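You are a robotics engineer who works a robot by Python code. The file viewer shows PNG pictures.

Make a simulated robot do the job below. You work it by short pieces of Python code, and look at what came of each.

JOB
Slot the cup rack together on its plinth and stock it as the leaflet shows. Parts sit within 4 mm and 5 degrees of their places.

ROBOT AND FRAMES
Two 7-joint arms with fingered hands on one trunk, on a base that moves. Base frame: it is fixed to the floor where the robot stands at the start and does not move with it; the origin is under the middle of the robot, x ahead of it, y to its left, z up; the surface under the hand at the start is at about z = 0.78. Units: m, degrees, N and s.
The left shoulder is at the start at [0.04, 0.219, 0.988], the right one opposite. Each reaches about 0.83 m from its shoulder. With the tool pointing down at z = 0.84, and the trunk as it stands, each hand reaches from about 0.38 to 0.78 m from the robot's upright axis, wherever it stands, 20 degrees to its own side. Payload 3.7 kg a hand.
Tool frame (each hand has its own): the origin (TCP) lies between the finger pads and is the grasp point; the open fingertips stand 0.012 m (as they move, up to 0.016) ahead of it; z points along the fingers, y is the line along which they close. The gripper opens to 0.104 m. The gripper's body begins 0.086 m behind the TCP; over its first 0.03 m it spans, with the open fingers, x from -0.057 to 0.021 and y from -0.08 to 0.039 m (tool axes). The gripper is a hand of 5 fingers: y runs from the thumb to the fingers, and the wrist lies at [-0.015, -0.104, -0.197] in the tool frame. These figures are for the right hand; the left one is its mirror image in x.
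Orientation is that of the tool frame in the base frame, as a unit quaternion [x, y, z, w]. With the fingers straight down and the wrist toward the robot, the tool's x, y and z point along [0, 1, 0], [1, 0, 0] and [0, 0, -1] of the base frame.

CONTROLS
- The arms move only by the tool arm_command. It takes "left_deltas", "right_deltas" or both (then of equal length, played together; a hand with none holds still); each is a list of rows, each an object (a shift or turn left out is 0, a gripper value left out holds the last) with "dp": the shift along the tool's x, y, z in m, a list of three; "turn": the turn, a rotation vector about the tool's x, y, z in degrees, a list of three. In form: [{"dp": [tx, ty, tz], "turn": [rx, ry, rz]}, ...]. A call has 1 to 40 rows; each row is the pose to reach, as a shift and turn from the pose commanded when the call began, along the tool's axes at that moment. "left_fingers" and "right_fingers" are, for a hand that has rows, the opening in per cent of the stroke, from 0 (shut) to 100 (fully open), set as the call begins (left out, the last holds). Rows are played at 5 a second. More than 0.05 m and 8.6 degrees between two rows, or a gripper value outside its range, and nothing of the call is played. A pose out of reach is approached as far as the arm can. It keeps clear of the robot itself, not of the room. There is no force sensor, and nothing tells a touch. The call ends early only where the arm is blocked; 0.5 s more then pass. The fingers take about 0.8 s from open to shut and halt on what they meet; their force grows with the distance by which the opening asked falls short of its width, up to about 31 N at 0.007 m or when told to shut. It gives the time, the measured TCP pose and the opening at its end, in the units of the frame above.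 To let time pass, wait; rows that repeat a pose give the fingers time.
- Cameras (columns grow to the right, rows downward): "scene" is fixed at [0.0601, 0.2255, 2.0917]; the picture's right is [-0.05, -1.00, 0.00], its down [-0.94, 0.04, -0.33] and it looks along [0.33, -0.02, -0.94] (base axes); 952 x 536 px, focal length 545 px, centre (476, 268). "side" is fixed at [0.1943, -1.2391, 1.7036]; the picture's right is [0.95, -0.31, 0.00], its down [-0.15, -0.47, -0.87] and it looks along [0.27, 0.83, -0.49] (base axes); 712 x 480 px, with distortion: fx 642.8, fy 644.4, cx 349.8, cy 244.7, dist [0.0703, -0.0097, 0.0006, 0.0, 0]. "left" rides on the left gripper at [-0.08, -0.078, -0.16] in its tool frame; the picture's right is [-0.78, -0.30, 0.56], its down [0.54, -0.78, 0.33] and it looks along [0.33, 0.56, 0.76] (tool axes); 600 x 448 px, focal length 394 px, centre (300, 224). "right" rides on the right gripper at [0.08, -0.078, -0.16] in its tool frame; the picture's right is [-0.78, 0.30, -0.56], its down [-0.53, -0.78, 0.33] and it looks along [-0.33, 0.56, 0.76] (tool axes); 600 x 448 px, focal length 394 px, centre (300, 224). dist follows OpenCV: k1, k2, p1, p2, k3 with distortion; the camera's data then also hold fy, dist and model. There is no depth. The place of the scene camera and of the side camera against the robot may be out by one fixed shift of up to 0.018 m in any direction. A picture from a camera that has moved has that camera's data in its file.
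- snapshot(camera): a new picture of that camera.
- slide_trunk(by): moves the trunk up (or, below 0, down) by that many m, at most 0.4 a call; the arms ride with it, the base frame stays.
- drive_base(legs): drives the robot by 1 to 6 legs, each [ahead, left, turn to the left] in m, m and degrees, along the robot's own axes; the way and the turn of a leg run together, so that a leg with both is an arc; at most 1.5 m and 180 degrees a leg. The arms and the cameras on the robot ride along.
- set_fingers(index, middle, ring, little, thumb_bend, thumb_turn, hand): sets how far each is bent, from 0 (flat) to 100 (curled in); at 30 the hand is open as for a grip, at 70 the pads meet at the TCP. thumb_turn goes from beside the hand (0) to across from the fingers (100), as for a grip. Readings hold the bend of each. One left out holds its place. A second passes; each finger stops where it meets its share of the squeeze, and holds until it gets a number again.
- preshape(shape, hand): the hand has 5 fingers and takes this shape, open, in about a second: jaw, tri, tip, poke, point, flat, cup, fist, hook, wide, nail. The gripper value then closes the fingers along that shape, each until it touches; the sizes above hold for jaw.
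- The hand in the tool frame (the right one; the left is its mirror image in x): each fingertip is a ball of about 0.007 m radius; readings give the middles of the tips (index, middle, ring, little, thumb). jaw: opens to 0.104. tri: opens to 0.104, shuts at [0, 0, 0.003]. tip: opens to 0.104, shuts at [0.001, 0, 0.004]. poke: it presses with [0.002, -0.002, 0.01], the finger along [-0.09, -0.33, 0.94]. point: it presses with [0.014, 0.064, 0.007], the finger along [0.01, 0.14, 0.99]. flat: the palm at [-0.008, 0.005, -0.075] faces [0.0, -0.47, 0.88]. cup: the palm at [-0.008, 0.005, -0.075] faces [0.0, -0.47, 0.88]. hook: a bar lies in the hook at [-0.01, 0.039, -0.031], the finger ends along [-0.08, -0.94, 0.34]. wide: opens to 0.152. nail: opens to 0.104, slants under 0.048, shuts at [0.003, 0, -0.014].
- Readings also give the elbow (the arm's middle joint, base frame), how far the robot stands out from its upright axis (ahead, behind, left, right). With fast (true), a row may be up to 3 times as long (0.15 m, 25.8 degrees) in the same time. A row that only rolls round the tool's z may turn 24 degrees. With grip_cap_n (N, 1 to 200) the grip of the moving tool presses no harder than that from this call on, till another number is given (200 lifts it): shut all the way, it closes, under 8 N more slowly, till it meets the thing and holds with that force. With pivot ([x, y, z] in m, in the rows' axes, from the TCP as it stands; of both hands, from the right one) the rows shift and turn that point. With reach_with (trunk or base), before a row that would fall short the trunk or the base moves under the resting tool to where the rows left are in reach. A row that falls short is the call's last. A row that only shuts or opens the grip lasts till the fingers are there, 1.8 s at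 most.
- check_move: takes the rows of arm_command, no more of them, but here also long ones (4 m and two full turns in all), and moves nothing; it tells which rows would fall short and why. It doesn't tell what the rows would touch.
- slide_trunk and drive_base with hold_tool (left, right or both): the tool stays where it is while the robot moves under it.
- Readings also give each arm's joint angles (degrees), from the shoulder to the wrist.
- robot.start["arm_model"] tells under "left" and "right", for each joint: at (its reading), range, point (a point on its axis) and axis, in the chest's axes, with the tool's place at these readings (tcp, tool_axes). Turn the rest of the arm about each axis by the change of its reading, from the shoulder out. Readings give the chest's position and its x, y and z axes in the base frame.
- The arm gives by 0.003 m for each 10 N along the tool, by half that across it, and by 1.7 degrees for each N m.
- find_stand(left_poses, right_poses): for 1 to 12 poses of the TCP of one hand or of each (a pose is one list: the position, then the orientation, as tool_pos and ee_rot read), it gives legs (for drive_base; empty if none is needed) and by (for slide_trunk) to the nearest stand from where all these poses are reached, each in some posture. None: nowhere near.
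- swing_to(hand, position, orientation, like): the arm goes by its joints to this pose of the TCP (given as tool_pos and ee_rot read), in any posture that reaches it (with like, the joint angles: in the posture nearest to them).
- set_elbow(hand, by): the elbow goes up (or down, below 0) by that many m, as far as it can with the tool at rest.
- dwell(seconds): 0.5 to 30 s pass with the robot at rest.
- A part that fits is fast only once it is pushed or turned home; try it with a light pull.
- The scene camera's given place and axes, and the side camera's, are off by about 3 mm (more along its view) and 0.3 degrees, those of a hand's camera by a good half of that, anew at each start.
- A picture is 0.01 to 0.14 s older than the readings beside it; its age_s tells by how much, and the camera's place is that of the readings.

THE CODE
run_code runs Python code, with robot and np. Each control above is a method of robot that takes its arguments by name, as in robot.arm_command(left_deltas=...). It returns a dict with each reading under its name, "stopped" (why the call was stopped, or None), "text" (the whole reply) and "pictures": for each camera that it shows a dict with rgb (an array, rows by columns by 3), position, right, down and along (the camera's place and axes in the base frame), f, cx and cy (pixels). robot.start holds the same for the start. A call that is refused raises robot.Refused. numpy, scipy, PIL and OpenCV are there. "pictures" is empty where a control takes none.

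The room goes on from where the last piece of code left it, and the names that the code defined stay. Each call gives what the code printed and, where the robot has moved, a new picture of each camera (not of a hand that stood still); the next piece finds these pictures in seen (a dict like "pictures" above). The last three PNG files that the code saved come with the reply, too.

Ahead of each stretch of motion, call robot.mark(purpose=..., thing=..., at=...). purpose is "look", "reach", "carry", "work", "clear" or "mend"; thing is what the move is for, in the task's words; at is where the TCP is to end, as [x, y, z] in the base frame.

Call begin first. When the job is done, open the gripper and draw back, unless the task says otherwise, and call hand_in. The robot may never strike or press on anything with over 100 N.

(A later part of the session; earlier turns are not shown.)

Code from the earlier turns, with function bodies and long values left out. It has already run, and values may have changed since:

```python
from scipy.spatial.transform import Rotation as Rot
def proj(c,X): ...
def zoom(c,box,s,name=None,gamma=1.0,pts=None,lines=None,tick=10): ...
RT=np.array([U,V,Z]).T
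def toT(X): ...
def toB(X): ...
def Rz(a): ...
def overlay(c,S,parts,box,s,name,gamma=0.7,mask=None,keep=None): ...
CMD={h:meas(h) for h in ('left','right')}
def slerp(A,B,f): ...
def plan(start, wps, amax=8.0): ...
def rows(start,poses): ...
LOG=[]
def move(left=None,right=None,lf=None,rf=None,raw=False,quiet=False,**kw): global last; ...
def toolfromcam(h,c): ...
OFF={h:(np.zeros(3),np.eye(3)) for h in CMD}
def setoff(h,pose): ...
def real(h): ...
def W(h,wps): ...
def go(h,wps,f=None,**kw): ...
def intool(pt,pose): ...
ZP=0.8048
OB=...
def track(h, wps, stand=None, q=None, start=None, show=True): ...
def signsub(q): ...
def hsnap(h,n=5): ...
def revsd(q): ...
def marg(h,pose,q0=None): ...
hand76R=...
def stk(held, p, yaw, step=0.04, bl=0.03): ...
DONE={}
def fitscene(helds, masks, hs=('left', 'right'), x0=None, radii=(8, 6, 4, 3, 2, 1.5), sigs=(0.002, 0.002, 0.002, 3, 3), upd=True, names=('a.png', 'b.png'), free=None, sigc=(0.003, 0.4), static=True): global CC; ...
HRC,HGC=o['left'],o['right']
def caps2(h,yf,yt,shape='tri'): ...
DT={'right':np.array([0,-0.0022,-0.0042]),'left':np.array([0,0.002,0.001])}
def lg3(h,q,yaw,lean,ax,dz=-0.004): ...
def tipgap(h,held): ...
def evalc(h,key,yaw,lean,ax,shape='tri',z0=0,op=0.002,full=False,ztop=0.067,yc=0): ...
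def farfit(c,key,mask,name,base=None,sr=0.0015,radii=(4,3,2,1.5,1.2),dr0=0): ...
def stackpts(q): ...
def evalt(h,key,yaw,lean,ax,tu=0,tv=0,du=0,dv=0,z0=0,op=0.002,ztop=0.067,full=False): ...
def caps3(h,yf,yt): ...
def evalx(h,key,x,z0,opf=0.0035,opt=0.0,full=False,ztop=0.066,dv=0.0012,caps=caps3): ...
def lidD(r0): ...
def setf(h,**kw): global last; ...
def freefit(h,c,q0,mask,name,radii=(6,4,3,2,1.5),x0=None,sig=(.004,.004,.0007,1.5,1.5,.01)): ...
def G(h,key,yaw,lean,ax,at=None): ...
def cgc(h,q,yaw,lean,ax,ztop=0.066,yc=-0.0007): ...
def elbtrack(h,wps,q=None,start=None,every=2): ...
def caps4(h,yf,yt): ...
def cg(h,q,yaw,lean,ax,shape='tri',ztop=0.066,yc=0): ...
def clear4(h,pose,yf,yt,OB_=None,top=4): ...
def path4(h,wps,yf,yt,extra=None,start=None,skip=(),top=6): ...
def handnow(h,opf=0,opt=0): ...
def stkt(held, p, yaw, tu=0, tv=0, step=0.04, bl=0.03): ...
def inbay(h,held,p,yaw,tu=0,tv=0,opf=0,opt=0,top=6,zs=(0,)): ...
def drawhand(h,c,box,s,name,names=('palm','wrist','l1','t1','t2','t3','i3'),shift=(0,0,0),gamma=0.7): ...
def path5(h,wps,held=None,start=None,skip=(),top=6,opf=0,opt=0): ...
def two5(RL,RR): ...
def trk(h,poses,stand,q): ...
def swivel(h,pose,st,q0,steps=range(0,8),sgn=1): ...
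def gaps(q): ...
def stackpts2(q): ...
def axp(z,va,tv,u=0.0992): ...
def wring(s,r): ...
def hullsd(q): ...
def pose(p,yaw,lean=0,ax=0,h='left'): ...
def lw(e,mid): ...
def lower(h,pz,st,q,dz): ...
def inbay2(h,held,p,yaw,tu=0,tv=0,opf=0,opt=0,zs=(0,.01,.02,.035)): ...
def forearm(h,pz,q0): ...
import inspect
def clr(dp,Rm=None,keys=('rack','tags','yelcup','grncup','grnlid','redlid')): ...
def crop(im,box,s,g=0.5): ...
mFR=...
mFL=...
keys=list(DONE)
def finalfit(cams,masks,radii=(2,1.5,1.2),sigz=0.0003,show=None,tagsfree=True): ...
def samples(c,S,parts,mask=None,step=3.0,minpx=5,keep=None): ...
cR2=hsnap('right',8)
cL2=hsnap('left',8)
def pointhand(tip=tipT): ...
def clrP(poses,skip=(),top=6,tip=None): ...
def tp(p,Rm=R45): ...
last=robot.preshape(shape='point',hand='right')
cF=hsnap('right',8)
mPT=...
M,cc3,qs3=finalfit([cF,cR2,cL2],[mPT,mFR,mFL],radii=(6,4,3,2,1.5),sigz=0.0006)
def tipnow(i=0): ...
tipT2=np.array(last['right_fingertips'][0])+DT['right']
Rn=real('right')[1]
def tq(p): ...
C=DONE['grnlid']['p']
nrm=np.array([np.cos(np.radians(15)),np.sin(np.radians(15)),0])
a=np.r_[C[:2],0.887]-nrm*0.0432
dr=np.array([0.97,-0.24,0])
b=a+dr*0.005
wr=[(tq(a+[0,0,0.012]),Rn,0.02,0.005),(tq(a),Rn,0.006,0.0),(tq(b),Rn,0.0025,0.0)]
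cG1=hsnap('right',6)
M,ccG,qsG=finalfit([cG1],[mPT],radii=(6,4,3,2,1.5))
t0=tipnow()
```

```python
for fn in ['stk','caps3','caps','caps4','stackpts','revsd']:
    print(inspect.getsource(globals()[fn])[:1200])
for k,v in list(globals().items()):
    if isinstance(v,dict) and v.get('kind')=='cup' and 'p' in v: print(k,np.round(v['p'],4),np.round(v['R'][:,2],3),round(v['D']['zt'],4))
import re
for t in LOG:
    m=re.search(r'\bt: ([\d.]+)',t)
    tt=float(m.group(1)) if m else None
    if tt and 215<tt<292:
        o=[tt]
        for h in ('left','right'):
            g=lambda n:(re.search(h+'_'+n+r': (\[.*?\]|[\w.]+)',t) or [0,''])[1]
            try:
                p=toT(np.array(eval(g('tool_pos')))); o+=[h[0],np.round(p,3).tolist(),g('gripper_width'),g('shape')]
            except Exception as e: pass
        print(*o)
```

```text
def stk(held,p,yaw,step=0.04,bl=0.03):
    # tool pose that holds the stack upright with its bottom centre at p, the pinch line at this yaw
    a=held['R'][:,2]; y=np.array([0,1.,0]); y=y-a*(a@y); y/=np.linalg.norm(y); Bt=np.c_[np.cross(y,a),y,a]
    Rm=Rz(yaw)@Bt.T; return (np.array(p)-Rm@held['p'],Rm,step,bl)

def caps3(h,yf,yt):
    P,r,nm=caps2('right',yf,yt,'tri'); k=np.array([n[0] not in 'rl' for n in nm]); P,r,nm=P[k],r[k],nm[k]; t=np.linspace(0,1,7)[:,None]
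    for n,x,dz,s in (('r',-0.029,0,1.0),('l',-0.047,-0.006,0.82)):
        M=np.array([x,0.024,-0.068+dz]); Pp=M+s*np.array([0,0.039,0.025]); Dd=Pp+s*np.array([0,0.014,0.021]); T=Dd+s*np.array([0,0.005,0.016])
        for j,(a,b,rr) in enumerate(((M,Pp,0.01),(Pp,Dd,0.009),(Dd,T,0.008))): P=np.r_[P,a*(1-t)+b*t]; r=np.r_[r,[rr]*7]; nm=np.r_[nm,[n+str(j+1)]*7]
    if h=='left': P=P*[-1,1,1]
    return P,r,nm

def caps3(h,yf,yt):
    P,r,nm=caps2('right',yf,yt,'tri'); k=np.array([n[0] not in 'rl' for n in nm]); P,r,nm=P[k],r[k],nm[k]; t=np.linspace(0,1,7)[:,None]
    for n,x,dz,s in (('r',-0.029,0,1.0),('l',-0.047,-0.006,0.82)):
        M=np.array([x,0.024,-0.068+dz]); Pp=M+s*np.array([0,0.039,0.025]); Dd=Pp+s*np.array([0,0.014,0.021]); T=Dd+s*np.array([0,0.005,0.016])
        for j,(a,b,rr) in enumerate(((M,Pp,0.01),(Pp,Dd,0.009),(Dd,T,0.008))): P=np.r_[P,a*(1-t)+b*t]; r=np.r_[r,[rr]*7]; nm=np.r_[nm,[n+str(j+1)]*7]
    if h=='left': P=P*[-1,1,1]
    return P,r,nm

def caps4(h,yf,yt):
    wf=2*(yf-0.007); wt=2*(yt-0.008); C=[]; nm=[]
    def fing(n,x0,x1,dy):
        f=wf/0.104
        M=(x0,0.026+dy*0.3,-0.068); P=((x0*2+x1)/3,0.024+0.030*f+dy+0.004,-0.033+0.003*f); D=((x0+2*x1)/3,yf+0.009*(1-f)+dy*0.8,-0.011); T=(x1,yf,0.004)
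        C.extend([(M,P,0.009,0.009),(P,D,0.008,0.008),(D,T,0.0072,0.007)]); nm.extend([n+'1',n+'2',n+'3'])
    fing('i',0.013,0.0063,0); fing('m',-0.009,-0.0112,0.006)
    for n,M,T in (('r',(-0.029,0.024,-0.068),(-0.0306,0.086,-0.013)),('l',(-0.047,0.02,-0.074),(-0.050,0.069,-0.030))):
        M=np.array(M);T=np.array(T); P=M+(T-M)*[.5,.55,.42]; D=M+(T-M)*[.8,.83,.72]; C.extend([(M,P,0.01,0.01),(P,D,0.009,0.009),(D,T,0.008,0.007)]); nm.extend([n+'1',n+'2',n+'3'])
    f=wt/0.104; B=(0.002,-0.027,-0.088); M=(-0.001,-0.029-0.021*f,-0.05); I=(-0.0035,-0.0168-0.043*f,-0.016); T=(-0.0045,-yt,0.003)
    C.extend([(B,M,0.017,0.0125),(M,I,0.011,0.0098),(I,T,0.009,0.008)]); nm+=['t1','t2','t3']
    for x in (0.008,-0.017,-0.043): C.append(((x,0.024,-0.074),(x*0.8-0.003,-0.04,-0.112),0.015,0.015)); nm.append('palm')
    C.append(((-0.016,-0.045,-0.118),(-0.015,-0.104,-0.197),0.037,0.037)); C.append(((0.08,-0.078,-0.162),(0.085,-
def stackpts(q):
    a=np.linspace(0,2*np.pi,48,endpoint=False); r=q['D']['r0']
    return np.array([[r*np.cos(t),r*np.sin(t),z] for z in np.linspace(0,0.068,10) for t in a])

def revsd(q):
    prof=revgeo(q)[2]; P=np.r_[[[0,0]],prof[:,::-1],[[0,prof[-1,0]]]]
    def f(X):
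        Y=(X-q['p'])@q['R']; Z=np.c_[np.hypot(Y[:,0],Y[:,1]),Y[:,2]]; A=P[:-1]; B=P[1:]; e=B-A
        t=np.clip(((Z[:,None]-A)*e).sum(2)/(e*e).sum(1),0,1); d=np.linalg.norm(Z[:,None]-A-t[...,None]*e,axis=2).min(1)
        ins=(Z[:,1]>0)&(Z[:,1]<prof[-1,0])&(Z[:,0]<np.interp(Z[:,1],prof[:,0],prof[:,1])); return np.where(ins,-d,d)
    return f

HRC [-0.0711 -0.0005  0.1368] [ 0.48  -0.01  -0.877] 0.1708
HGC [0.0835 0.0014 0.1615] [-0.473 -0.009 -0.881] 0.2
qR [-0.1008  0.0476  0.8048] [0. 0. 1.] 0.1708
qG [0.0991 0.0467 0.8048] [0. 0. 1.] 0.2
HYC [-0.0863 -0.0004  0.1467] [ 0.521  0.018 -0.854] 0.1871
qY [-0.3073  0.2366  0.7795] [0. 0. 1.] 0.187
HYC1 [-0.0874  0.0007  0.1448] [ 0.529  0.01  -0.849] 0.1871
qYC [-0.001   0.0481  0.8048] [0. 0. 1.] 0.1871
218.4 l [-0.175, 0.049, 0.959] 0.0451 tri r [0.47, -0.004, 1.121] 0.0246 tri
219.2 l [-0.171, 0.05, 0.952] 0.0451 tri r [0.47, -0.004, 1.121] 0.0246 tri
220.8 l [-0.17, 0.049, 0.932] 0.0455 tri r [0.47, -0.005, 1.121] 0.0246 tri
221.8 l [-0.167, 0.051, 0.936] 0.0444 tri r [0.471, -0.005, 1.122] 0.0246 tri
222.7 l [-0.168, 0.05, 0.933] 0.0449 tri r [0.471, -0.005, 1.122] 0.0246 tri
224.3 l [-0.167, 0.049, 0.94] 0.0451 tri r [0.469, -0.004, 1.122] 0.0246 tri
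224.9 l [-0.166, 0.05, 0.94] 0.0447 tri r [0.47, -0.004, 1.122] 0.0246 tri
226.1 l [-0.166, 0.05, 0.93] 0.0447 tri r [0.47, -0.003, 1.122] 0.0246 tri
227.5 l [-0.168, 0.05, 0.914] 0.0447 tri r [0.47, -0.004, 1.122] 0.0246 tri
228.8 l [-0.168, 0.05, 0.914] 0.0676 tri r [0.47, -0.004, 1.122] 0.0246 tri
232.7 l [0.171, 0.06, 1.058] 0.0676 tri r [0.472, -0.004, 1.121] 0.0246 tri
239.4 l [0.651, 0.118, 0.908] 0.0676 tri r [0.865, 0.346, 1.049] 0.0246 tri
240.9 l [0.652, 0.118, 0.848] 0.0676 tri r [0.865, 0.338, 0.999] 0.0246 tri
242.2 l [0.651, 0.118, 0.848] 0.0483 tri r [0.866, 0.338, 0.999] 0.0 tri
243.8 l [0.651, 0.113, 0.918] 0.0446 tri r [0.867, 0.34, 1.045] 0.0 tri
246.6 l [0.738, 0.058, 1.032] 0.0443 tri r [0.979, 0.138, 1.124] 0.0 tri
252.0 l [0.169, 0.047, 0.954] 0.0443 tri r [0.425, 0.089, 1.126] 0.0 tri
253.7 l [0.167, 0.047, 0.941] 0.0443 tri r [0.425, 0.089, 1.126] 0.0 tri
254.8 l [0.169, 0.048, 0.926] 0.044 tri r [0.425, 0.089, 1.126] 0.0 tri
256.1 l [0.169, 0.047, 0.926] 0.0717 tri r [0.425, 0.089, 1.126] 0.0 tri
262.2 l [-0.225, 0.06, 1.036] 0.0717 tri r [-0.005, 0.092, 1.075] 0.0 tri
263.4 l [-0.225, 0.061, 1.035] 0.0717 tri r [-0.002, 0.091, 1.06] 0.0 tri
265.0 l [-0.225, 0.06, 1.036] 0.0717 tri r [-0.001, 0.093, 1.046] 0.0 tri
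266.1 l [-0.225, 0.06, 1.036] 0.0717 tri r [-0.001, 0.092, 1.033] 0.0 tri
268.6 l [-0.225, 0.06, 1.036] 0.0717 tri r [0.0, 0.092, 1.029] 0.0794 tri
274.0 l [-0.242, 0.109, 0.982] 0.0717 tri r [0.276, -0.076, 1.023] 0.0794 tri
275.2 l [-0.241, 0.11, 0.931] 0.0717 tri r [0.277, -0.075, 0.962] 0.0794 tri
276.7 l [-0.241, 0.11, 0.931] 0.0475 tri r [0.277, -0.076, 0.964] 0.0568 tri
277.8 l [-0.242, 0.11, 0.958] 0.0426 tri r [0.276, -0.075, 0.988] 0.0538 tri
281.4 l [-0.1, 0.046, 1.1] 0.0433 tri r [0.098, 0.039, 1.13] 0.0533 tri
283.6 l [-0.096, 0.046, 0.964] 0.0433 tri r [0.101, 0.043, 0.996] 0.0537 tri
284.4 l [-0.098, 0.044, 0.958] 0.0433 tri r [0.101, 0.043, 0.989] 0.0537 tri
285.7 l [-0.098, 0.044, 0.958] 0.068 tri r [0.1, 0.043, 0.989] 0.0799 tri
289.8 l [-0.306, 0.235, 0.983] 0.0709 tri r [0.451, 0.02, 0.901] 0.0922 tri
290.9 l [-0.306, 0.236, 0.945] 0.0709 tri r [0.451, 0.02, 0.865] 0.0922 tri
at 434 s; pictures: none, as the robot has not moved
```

```python
for t in LOG:
    m=re.search(r'\bt: ([\d.]+)',t)
    tt=float(m.group(1)) if m else None
    if tt and 283<tt<312:
        o=[tt]
        for h in ('left','right'):
            g=lambda n:(re.search(h+'_'+n+r': (\[.*?\]|[\w.]+)',t) or [0,''])[1]
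            try:
                p=toT(np.array(eval(g('tool_pos')))); Rm=RT.T@Rot.from_quat(eval(g('ee_rot'))).as_matrix(); o+=[h[0],np.round(p,4).tolist(),g('gripper_width'),'y',np.round(Rm[:,1],2).tolist(),'z',np.round(Rm[:,2],2).tolist()]
            except Exception as e: o+=[str(e)]
        o+=[(re.search(r'robot x, y, heading: (\[.*?\])',t) or [0,''])[1]]
        print(*o)
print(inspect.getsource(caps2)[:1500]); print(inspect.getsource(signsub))
```

```text
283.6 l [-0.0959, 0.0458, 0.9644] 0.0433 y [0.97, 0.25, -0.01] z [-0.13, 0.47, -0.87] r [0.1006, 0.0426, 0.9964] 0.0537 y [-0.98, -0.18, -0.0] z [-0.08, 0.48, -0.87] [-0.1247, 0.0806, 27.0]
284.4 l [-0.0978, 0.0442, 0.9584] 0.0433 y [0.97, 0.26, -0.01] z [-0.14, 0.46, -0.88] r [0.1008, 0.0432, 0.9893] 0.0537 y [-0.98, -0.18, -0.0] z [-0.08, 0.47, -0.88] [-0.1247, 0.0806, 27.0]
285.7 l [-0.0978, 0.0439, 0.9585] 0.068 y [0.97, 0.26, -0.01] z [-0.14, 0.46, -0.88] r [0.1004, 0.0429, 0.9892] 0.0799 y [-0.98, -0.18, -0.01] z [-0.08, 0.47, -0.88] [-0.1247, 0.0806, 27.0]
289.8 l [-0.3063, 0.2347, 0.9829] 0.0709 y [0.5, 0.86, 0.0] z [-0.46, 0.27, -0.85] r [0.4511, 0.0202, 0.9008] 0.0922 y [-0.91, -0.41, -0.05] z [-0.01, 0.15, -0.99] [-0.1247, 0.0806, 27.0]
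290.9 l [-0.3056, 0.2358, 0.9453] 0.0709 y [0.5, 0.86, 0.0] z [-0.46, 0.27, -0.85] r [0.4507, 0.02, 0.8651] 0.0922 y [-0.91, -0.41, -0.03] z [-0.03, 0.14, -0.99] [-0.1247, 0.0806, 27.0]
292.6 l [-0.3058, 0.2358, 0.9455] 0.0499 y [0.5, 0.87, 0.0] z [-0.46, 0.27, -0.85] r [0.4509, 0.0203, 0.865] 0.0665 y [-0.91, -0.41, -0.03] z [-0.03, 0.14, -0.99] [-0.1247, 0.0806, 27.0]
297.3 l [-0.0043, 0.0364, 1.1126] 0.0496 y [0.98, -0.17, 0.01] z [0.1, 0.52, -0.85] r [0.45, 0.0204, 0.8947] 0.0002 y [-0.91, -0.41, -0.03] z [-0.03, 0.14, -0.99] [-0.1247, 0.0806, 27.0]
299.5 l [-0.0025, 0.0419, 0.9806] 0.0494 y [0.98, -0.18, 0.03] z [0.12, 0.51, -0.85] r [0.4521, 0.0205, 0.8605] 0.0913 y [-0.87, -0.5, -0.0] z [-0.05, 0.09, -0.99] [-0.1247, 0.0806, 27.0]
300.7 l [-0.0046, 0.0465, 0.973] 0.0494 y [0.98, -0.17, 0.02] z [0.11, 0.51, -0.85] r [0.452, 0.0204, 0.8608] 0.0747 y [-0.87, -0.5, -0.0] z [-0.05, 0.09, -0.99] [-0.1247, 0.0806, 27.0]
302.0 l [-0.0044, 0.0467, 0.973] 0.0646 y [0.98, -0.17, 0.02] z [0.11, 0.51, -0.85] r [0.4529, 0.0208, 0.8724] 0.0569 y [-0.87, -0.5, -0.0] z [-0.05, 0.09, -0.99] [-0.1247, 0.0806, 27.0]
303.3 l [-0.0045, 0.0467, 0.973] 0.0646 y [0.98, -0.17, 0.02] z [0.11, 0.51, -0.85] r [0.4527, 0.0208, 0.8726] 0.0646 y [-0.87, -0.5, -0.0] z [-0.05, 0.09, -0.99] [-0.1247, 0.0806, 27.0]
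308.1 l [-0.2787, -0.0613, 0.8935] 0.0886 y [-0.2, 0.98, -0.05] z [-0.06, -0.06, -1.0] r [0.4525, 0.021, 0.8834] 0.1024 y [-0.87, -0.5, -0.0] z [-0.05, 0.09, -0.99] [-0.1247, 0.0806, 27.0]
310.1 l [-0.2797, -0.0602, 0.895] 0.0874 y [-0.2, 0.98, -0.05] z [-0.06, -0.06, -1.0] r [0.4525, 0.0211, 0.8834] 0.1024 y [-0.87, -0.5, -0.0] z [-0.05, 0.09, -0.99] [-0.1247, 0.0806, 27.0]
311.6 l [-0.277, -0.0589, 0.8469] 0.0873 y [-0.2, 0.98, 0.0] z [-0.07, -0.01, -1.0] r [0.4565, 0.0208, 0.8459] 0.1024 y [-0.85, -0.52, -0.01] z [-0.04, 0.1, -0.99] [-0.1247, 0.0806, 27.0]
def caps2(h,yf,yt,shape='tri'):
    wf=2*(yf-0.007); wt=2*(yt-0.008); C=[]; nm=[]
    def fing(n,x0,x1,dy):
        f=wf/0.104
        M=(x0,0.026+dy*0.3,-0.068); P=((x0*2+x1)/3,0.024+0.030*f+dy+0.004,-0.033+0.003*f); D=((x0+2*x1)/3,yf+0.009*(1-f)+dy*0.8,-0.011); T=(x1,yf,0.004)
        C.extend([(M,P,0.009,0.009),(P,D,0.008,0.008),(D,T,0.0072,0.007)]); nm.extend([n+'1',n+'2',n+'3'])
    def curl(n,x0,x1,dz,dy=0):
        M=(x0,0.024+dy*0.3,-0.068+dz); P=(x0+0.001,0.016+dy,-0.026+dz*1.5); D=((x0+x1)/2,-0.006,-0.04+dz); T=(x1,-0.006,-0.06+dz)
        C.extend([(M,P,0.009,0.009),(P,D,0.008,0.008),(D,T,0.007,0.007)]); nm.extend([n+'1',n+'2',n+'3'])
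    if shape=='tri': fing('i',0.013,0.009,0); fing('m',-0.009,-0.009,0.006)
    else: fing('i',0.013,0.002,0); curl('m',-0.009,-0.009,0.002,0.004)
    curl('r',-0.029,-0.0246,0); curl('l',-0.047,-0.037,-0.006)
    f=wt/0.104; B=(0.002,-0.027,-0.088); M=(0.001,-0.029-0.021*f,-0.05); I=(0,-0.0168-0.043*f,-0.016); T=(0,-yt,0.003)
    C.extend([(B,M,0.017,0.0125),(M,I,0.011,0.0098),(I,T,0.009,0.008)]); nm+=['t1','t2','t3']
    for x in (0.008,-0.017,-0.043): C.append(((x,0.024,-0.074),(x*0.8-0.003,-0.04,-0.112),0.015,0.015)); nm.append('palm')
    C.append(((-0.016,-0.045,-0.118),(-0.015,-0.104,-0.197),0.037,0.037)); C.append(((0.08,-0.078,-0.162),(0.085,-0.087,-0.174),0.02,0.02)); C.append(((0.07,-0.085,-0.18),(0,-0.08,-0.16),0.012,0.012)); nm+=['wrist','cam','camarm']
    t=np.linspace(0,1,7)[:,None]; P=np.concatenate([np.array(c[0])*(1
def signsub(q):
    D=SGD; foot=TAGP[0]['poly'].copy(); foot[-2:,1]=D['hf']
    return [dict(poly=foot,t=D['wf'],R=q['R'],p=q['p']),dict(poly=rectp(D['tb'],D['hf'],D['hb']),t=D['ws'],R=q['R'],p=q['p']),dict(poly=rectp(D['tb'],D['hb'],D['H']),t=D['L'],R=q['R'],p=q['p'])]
at 434 s; pictures: none, as the robot has not moved
```

```python
DONE['grnlid']=dict(DONE['grnlid'],p=np.array([0.1005,-0.0472,ZP])); OB['grnlid']=hullsd(DONE['grnlid'])
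DONE['yelcup']=dict(DONE['yelcup'],p=np.array([-0.0035,0.0473,ZP])); OB['yelcup']=revsd(DONE['yelcup']); OB['grncup']=revsd(DONE['grncup']); OB['redcup']=revsd(DONE['redcup'])
def clrT(poses,w,skip=(),top=6):
    P,r,nm=caps2('right',w/2+0.007,w/2+0.008,'tri'); P=P+DT['right']; best={}
    for i,(p,Rm) in enumerate(poses):
        X=P@Rm.T+p
        for k,f in OB.items():
            if k in skip: continue
            d=f(X)-r; j=d.argmin(); d=round(float(d[j])*1000,1)
            if k not in best or d<best[k][0]: best[k]=(d,k,str(nm[j]),i)
    print(len(poses),'rows',sorted(best.values())[:top])
print(HGC['p'],HGC['R'][:,2], 'tcp in stack', -HGC['R'].T@HGC['p'])
HY2=dict(DONE['yelcup'],R=HGC['R'],p=HGC['p']+HGC['R'][:,2]*(0.2-0.1871))
for yaw in (70,80,90,100):
    g=stk(HY2,DONE['yelcup']['p'],yaw); print(yaw,np.round(g[0],4),np.round(g[1][:,1],2),np.round(g[1][:,2],2),marg('right',g[:2]),marg('right',(g[0]-0.05*g[1][:,2],g[1])))
    clrT([g[:2]],0.075); clrT([g[:2]],0.05,skip=('yelcup',),top=3)
```

```text
[0.0835 0.0014 0.1615] [-0.4728 -0.0088 -0.8811] tcp in stack [ 0.0012 -0.0025  0.1818]
70 [-0.0046  0.0447  0.9737] [-0.94  0.34 -0.01] [ 0.17  0.44 -0.88] (38, [0.36, -0.06, 1.16]) (36, [0.35, -0.05, 1.18])
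1 rows [(8.6, 'yelcup', 'i3', 0), (12.9, 'sign', 'l1', 0), (20.9, 'redcup', 'i2', 0), (23.4, 'grncup', 't3', 0), (31.1, 'rack', 'i3', 0), (94.0, 'blue', 'i2', 0)]
1 rows [(12.9, 'sign', 'l1', 0), (29.5, 'redcup', 'i2', 0), (32.9, 'rack', 'i3', 0)]
80 [-0.0042  0.0446  0.9737] [-0.98  0.17 -0.01] [ 0.09  0.46 -0.88] (41, [0.38, -0.06, 1.17]) (39, [0.37, -0.05, 1.19])
1 rows [(8.6, 'yelcup', 'i3', 0), (14.5, 'sign', 'l1', 0), (19.0, 'grncup', 't3', 0), (23.3, 'redcup', 'i2', 0), (31.1, 'rack', 'i3', 0), (94.9, 'blue', 'i3', 0)]
1 rows [(14.5, 'sign', 'l1', 0), (29.9, 'grncup', 't2', 0), (32.9, 'redcup', 'm2', 0)]
90 [-0.0037  0.0445  0.9737] [-1.    0.   -0.01] [ 0.01  0.47 -0.88] (44, [0.39, -0.06, 1.18]) (38, [0.39, -0.05, 1.2])
1 rows [(8.6, 'yelcup', 'i3', 0), (15.8, 'grncup', 't2', 0), (16.7, 'sign', 'l1', 0), (23.3, 'redcup', 'm2', 0), (31.1, 'rack', 'i3', 0), (96.1, 'blue', 'i3', 0)]
1 rows [(16.7, 'sign', 'l1', 0), (25.9, 'grncup', 't2', 0), (32.7, 'redcup', 'm2', 0)]
100 [-0.0032  0.0445  0.9737] [-0.98 -0.17 -0.01] [-0.07  0.47 -0.88] (45, [0.4, -0.05, 1.2]) (40, [0.41, -0.05, 1.21])
1 rows [(8.6, 'yelcup', 'i3', 0), (13.4, 'grncup', 't2', 0), (19.5, 'sign', 'l1', 0), (25.2, 'redcup', 'm2', 0), (31.2, 'rack', 'i3', 0), (93.0, 'yellid', 'i3', 0)]
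1 rows [(19.5, 'sign', 'l1', 0), (23.4, 'grncup', 't2', 0), (34.1, 'redcup', 'm2', 0)]
at 434 s; pictures: none, as the robot has not moved
```

```python
pR=real('right')
wr=[(pR[0]+np.array([-0.0015,-0.0005,0.002]),pR[1],0.003,0.001),(pR[0]+np.array([-0.002,-0.002,0.02]),pR[1],0.015,0.01),(pR[0]+np.array([-0.008,-0.002,0.07]),Rz(4)@pR[1],0.03,0)]
clrP(plan(pR,wr),tip=tipT2); clrT([wr[-1][:2]],0.104); track('right',wr)
robot.mark(purpose='clear',thing='green lid stack',at=[float(x) for x in toB(wr[-1][0])])
go('right',wr)
cG2=hsnap('right',6)
M,ccG,qsG=finalfit([cG2],[mPT],radii=(6,4,3,2,1.5))
overlay(*M[0][:3],(60,0,600,448),2,'a.png',keep=M[0][4],mask=M[0][3],gamma=0.55)
setoff('right',toolfromcam('right',ccG[0]))
```

```text
5 rows [(2.8, 'grnlid', 'index', 0), (5.3, 'rack', 'fist', 0), (19.4, 'yellid', 'index', 0), (29.5, 'grncup', 'fist', 0), (30.1, 'tags', 'fist', 0), (52.2, 'orange', 'fist', 0)]
1 rows [(35.6, 'rack', 'm3', 0), (54.6, 'grncup', 'palm', 0), (59.4, 'grnlid', 'm3', 0), (64.5, 'yellid', 'i3', 0), (78.6, 'yelcup', 'm2', 0), (83.2, 'orange', 'l1', 0)]
right q [ 62.  37. -81. 133.  38. -75.  53.] err 0.0 margin 11 elbow [ 0.49 -0.1   1.11] min u 0.485 min z 1.08
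rows 5
t 436.5 stopped None
right p [ 0.1054 -0.0928  0.9567] err mm [-1.4  1.1  0.9] deg [ 0.12 -0.12  0.  ] w 0.0959 bend [29.0, 100.0, 100.0, 100.0, 99.0, 87.0] q [ 63.  37. -81. 133.  39. -75.  53.] elb [ 0.49 -0.11  1.12]
n,med [(2861, 0.32)]
redcup off mm [-2.4  0.2 -0.1] sd [0.3 0.3 0.2]
grncup off mm [ 1.  -0.2  0. ] sd [0.5 1.3 0.2]
yelcup off mm [-2.7 -0.9 -0. ] sd [0.2 0.4 0.2]
grnlid off mm [0.9 0.2 0.5] sd [0.1 0.1 0.2]
redlid off mm [0.7 0.4 0.5] sd [0.2 0.2 0.2]
yellid off mm [-0.7 -0.8  0.6] sd [0.1 0.1 0.2]
tags [[-0.0004, -0.0942, 0.8383], [0.1005, -0.0942, 0.838], [-0.1014, -0.0942, 0.8381]] sway -0.15 cam [-0.0003 -0.0007 -0.0005  0.054  -0.0662 -0.0807]
off right [-0.5  1.2 -3.8] [ 0.21 -0.23 -0.11]
at 441 s; pictures: scene, right, side, a.png
```

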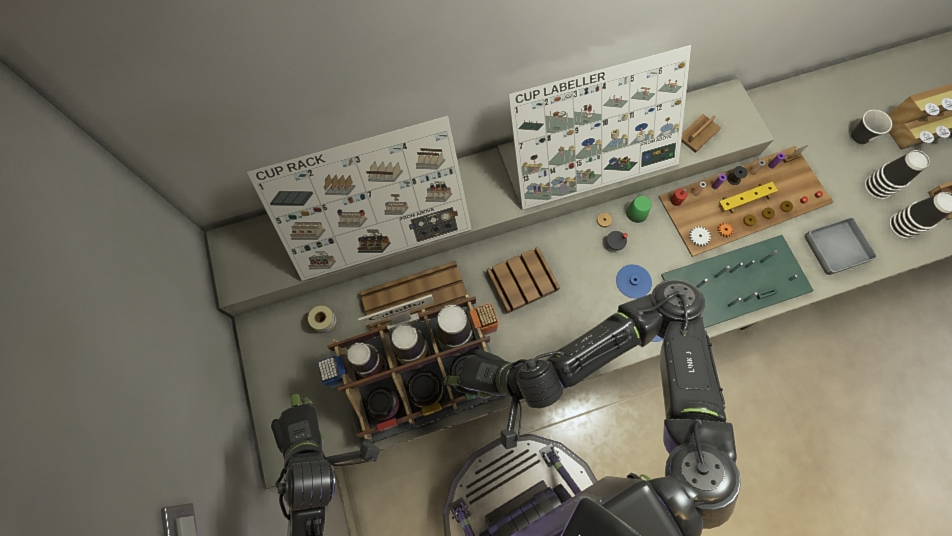

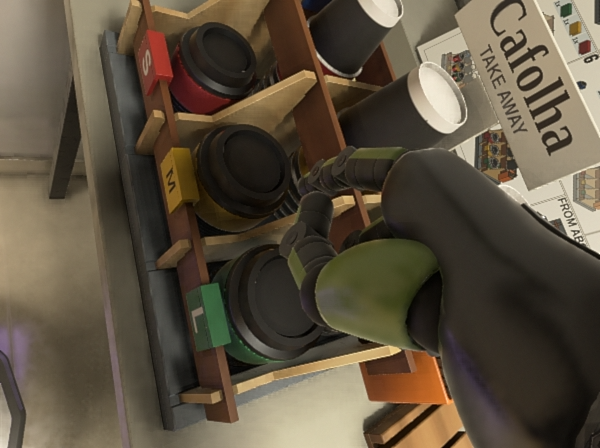

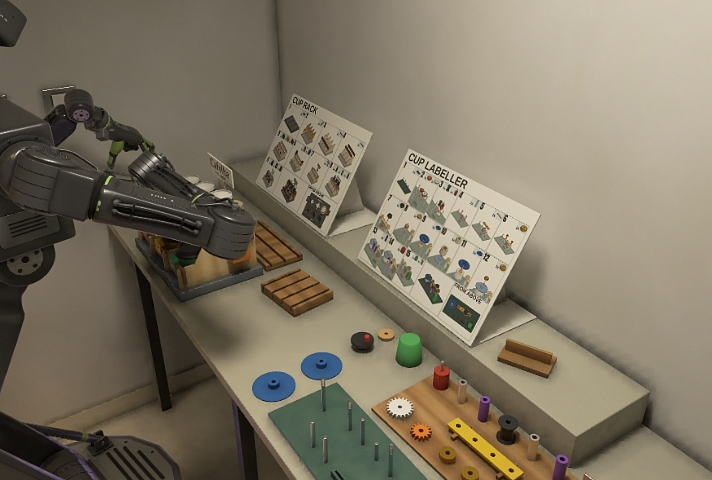

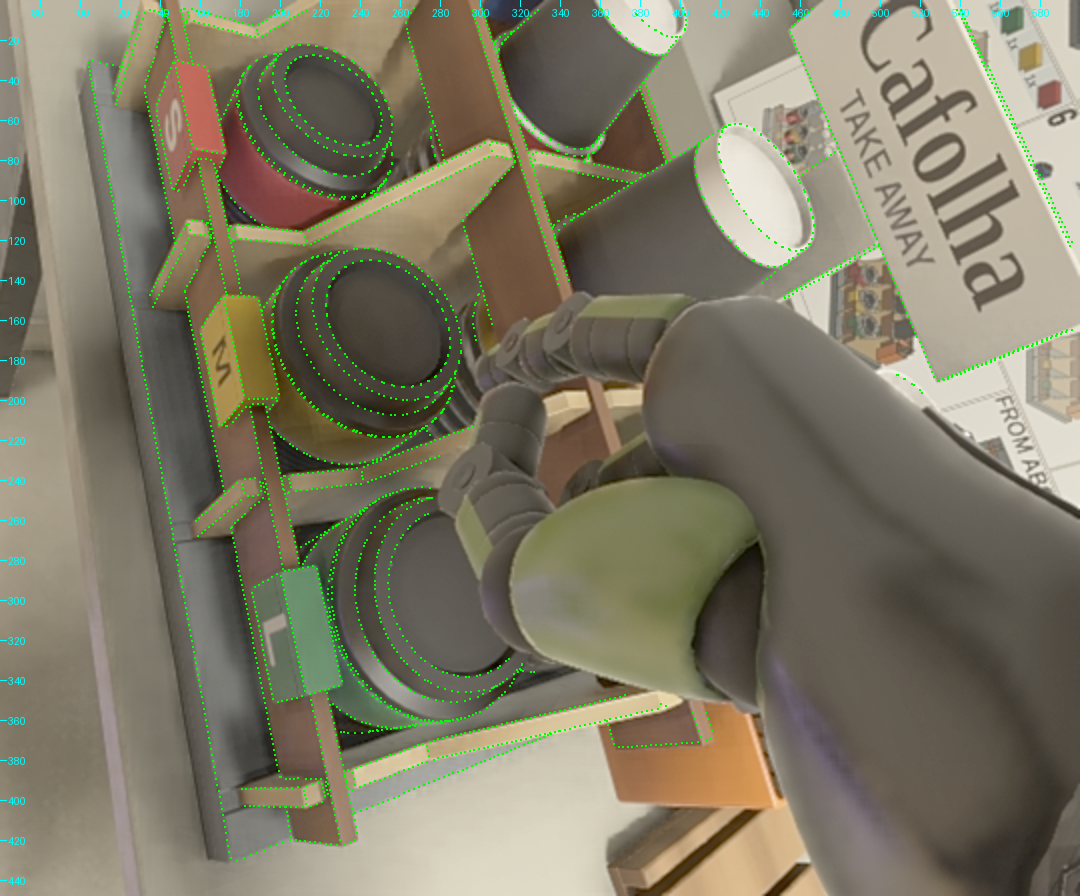

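```python
j=keys.index('grnlid'); DONE['grnlid']=dict(qsG[j],p=np.r_[qsG[j]['p'][:2],ZP]); OB['grnlid']=hullsd(DONE['grnlid'])
DONE['yelcup']['p']=np.array([-0.0033,0.0471,ZP]); OB['yelcup']=revsd(DONE['yelcup'])
g=stk(HY2,DONE['yelcup']['p'],86); pR=real('right')
wr=[(np.array([0.035,-0.05,1.005]),slerp(pR[1],g[1],0.7),0.04,0.04),(g[0]+np.array([0,-0.03,0.026]),g[1],0.03,0.02),(g[0],g[1],0.012,0)]
ps=plan(pR,wr); clrT(ps[:4],0.104); clrT(ps,0.075); track('right',wr)
t=robot.check_move(right_deltas=rows(CMD['right'],plan(CMD['right'],W('right',wr))))['text']; print(t[:60])
```

```text
4 rows [(35.2, 'rack', 'm3', 0), (44.5, 'yelcup', 'm3', 3), (46.5, 'grncup', 'l1', 1), (66.3, 'grnlid', 'm3', 0), (66.8, 'yellid', 'i3', 0), (88.3, 'orange', 'l1', 0)]
11 rows [(8.6, 'yelcup', 'i3', 10), (15.9, 'sign', 'l1', 10), (17.3, 'grncup', 't3', 10), (23.5, 'redcup', 'm2', 10), (31.1, 'rack', 'i3', 10), (65.5, 'grnlid', 'm3', 0)]
right q [ 77.  20. -89. 100.  46. -55.   6.] err 0.0 margin 12 elbow [ 0.39 -0.06  1.17] min u 0.386 min z 1.119
every row is in reach
right fingertips at the last pose, as
at 443 s; pictures: scene, side
```

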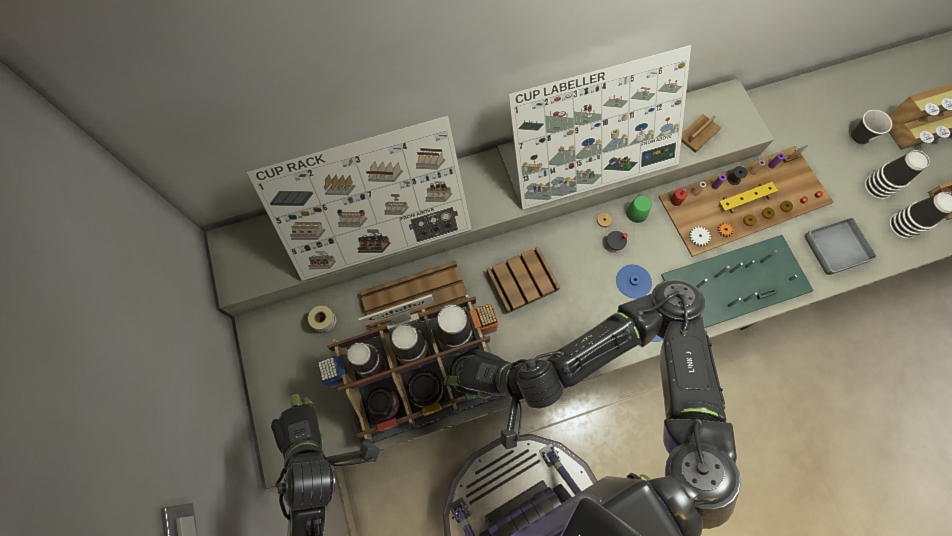

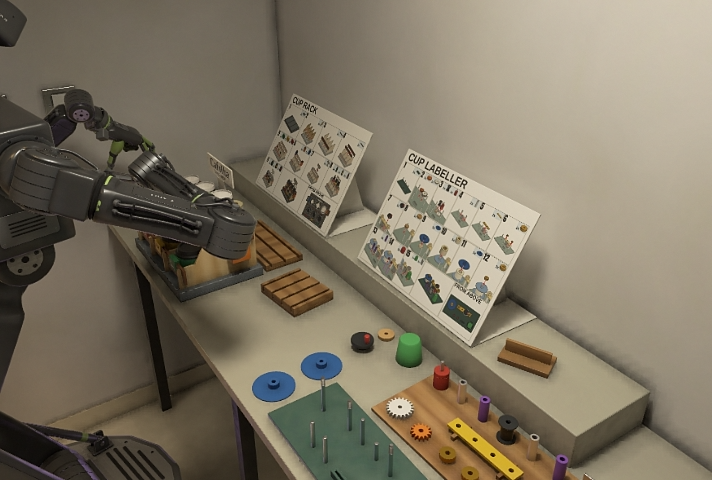

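```python
robot.mark(purpose='mend',thing='yellow cup stack',at=[float(x) for x in toB(g[0])])
last=robot.preshape(shape='tri',hand='right')
go('right',wr,f=75)
print(last['right_fingertips'])
cY1=hsnap('right',6)
M,ccG,qsG=finalfit([cY1],[hand76R],radii=(8,6,4,3,2,1.5))
overlay(*M[0][:3],(0,0,600,448),2,'a.png',keep=M[0][4],mask=M[0][3],gamma=0.55)
setoff('right',toolfromcam('right',ccG[0])); print('hand off target',np.round((real('right')[0]-g[0])*1000,1))
```

```text
rows 11
t 448.9 stopped None
right p [-0.005   0.0432  0.9773] err mm [-1.9  0.1 -0.2] deg [0.05 0.01 0.29] w 0.0773 bend [40.0, 40.0, 95.0, 96.0, 40.0, 98.0] q [ 77.  20. -88. 101.  46. -55.   5.] elb [ 0.39 -0.06  1.17]
[[0.0092, 0.0464, 0.0047], [-0.0089, 0.046, 0.0035], [-0.0239, -0.0067, -0.0558], [-0.0372, -0.0078, -0.0617], [-0.0004, -0.0468, 0.0034]]
n,med [(2393, 0.23)]
redcup off mm [-1.3 -0.8  0.5] sd [0.2 0.2 0.2]
grncup off mm [ 0.5 -0.6 -0.1] sd [0.1 0.3 0.3]
yelcup off mm [-3.1  0.9 -1.5] sd [0.1 0.1 0.1]
grnlid off mm [0.9 0.2 0. ] sd [4.  4.  0.3]
redlid off mm [1.4 0.3 0.9] sd [0.2 0.1 0.2]
yellid off mm [-0.7 -0.   0.1] sd [0.1 0.1 0.2]
tags [[0.001, -0.0942, 0.8388], [0.1005, -0.0942, 0.8388], [-0.1008, -0.0942, 0.8383]] sway 0.05 cam [ 0.0004  0.002   0.0008 -0.2208  0.2108  0.3089]
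off right [-1.3  2.5 -3.3] [-0.01 -0.02  0.2 ]
hand off target [-0.8  1.2  0.5]
at 453 s; pictures: scene, right, side, a.png
```

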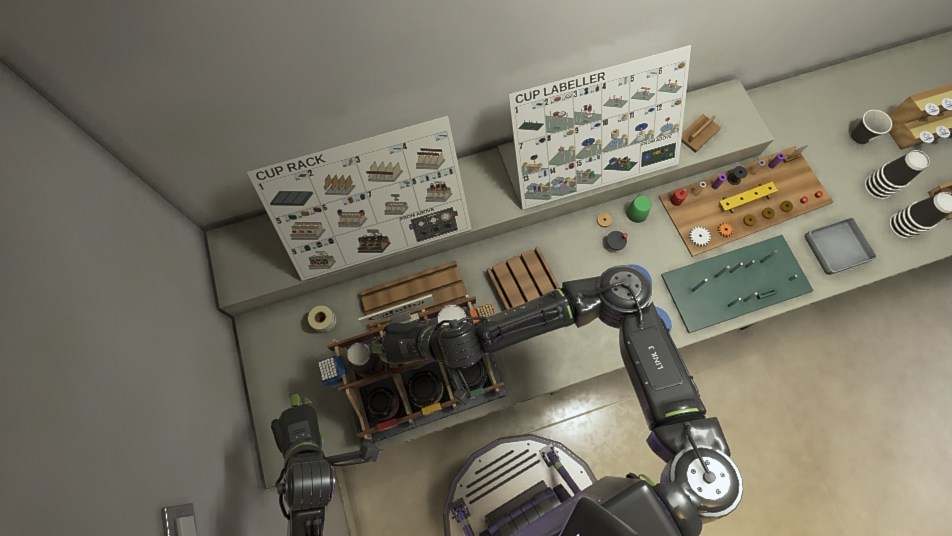

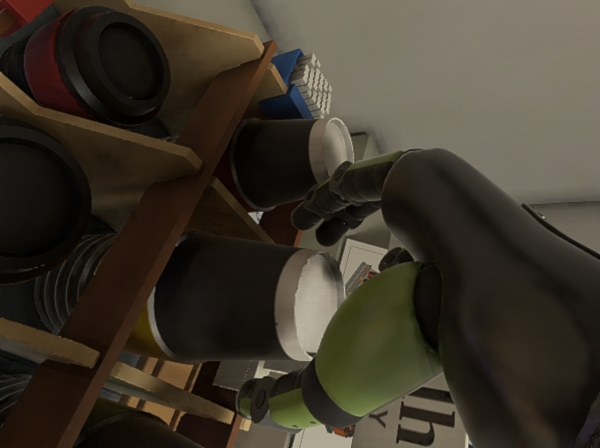

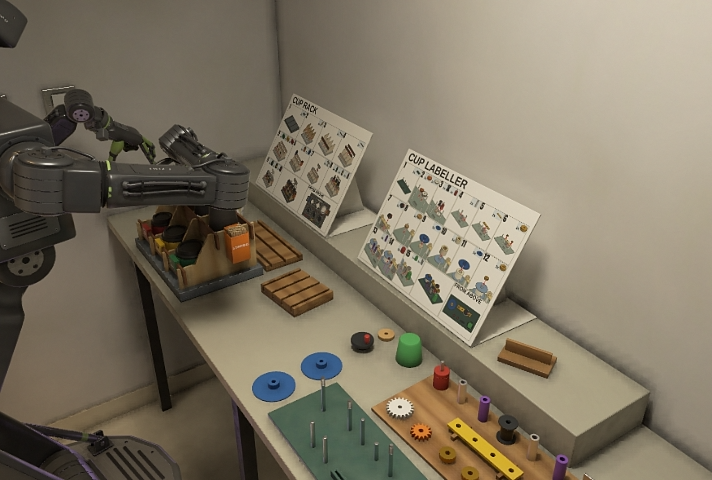

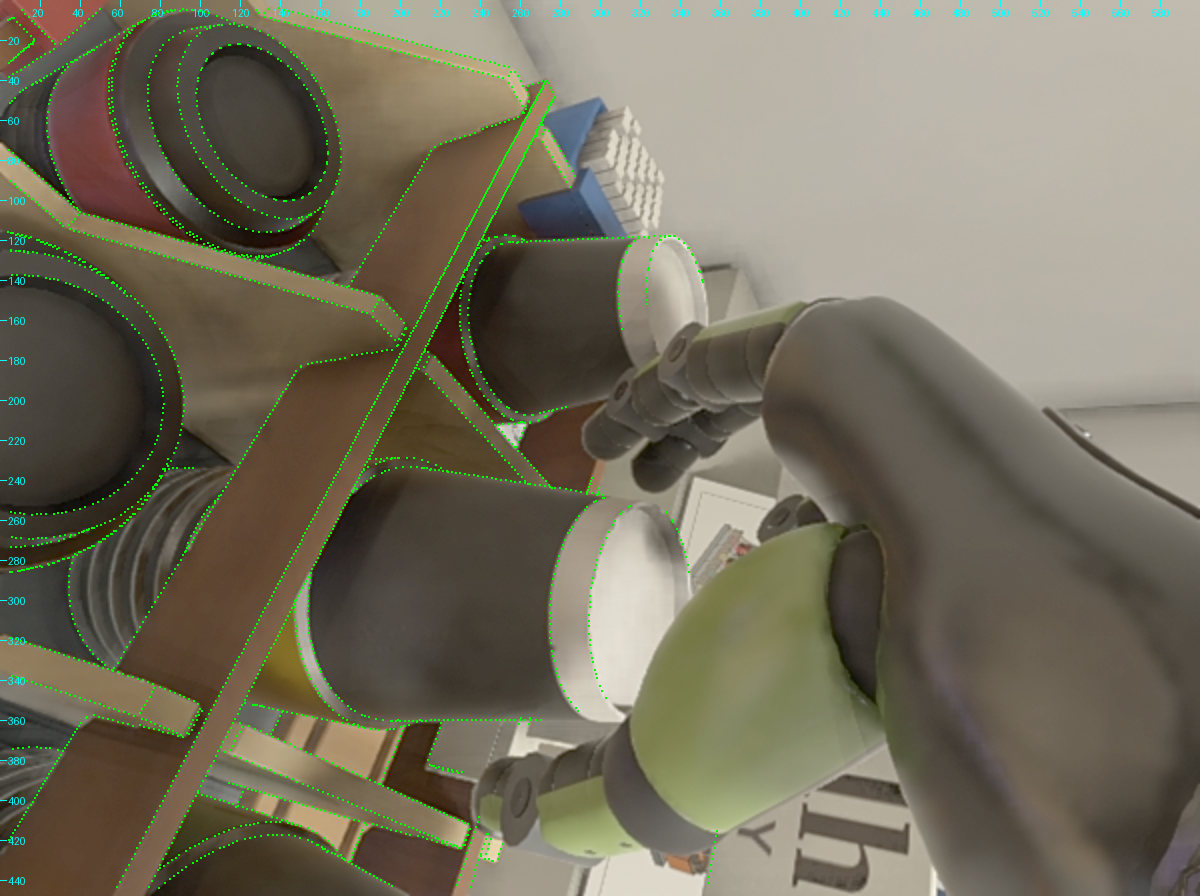

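```python
j=keys.index('yelcup'); qY0=qsG[j]; print(qY0['p'])
p,Rm=CMD['right']; tgt=p+np.array([0.001,-0.0004,-0.0003])
robot.mark(purpose='mend',thing='yellow cup stack',at=[float(x) for x in toB(tgt)])
move(right=[(tgt,Rm)]*5,raw=True,rf=0,grip_cap_n=12)
print(last['right_fingertips'])
m50=[[(600,250),(450,135),(385,135),(330,165),(295,200),(280,245),(300,265),(345,275),(308,335),(265,340),(240,345),(235,375),(255,400),(345,425),(425,365),(460,448),(600,448)]]
HY3=intool(qY0,real('right'))
res=fitscene({'right':HY3},{'right':m50},hs=('right',),names=('b.png',),radii=(8,6,4,3,2,1.5),sigc=(.002,.15),sigs=(.003,.003,.003,2,2))
```

```text
[-0.0031  0.048   0.8033]
rows 5
t 455.8 stopped None
right p [-0.0036  0.0429  0.9776] err mm [-1.4  0.2  0.4] deg [0.05 0.01 0.29] w 0.0506 bend [50.0, 52.0, 95.0, 96.0, 49.0, 100.0] q [ 77.  20. -88. 101.  46. -55.   5.] elb [ 0.39 -0.06  1.17]
[[0.009, 0.0311, 0.004], [-0.009, 0.0306, 0.0046], [-0.0239, -0.0067, -0.0558], [-0.0372, -0.0078, -0.0617], [-0.0008, -0.035, 0.0032]]
n,med [(1385, 0.22)]
off right [-0.7  2.7 -3.2] [-0.   -0.03  0.21]
right bottom [-0.0046  0.0481  0.8047] axis [ 0.94 -0.28] slip [ 0.6 -1.   1.1] sd [0.3 0.7 0.7]
sway 0.03
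at 459 s; pictures: scene, right, side, b.png
```

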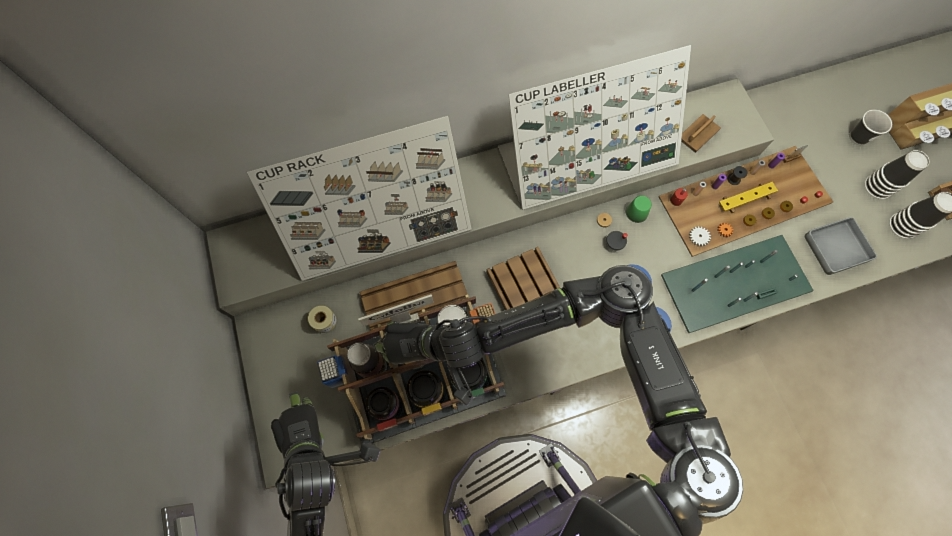

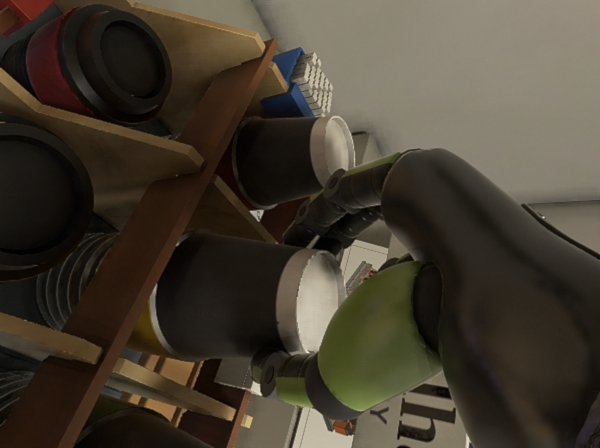

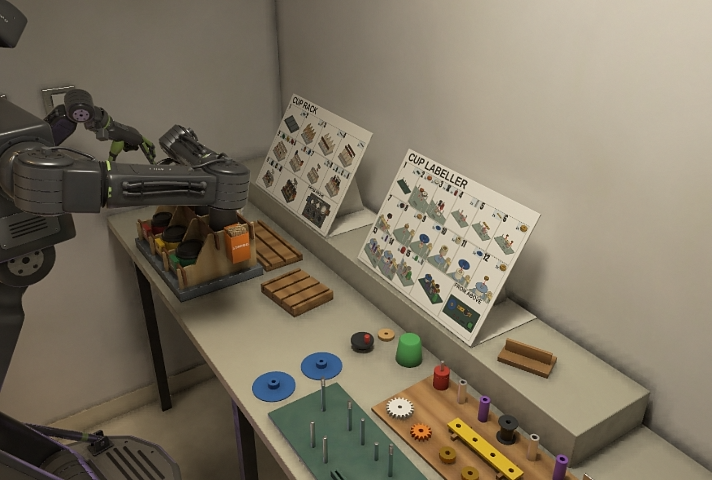

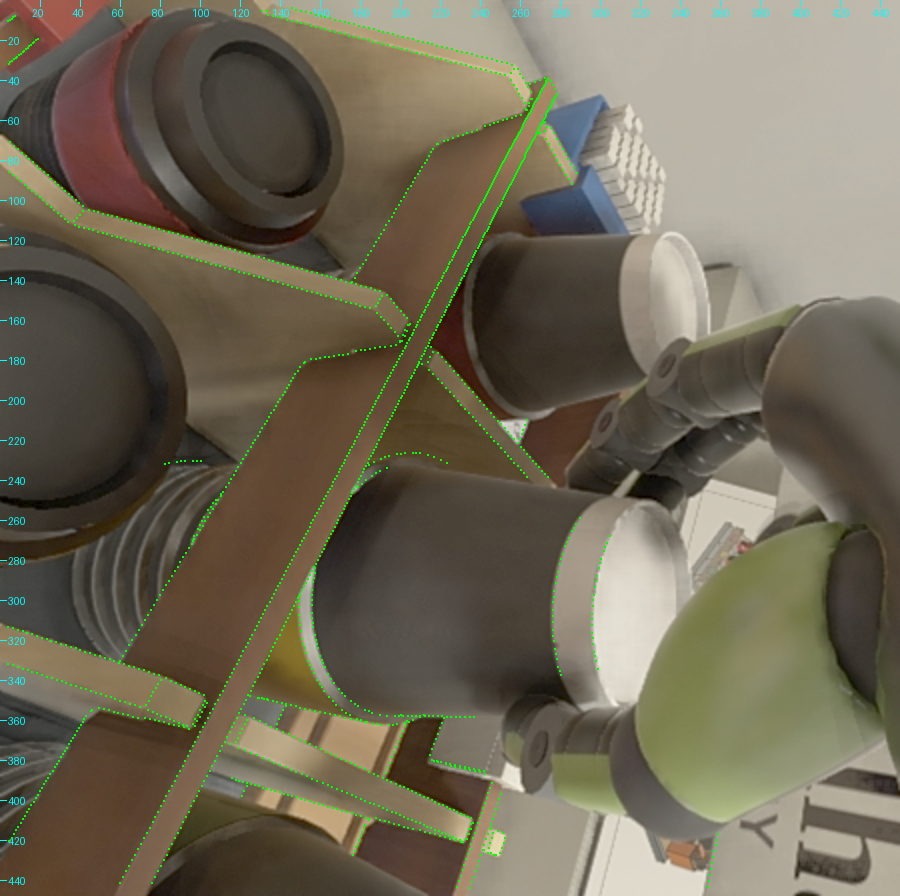

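```python
cY2=hsnap('right',6)
zoom(cY2,(20,200,360,400),4,'a.png',gamma=0.5,tick=20)
zoom(cY1,(20,200,360,400),4,'b.png',gamma=0.5,tick=20)
```

```text
at 464 s; pictures: a.png, b.png
```

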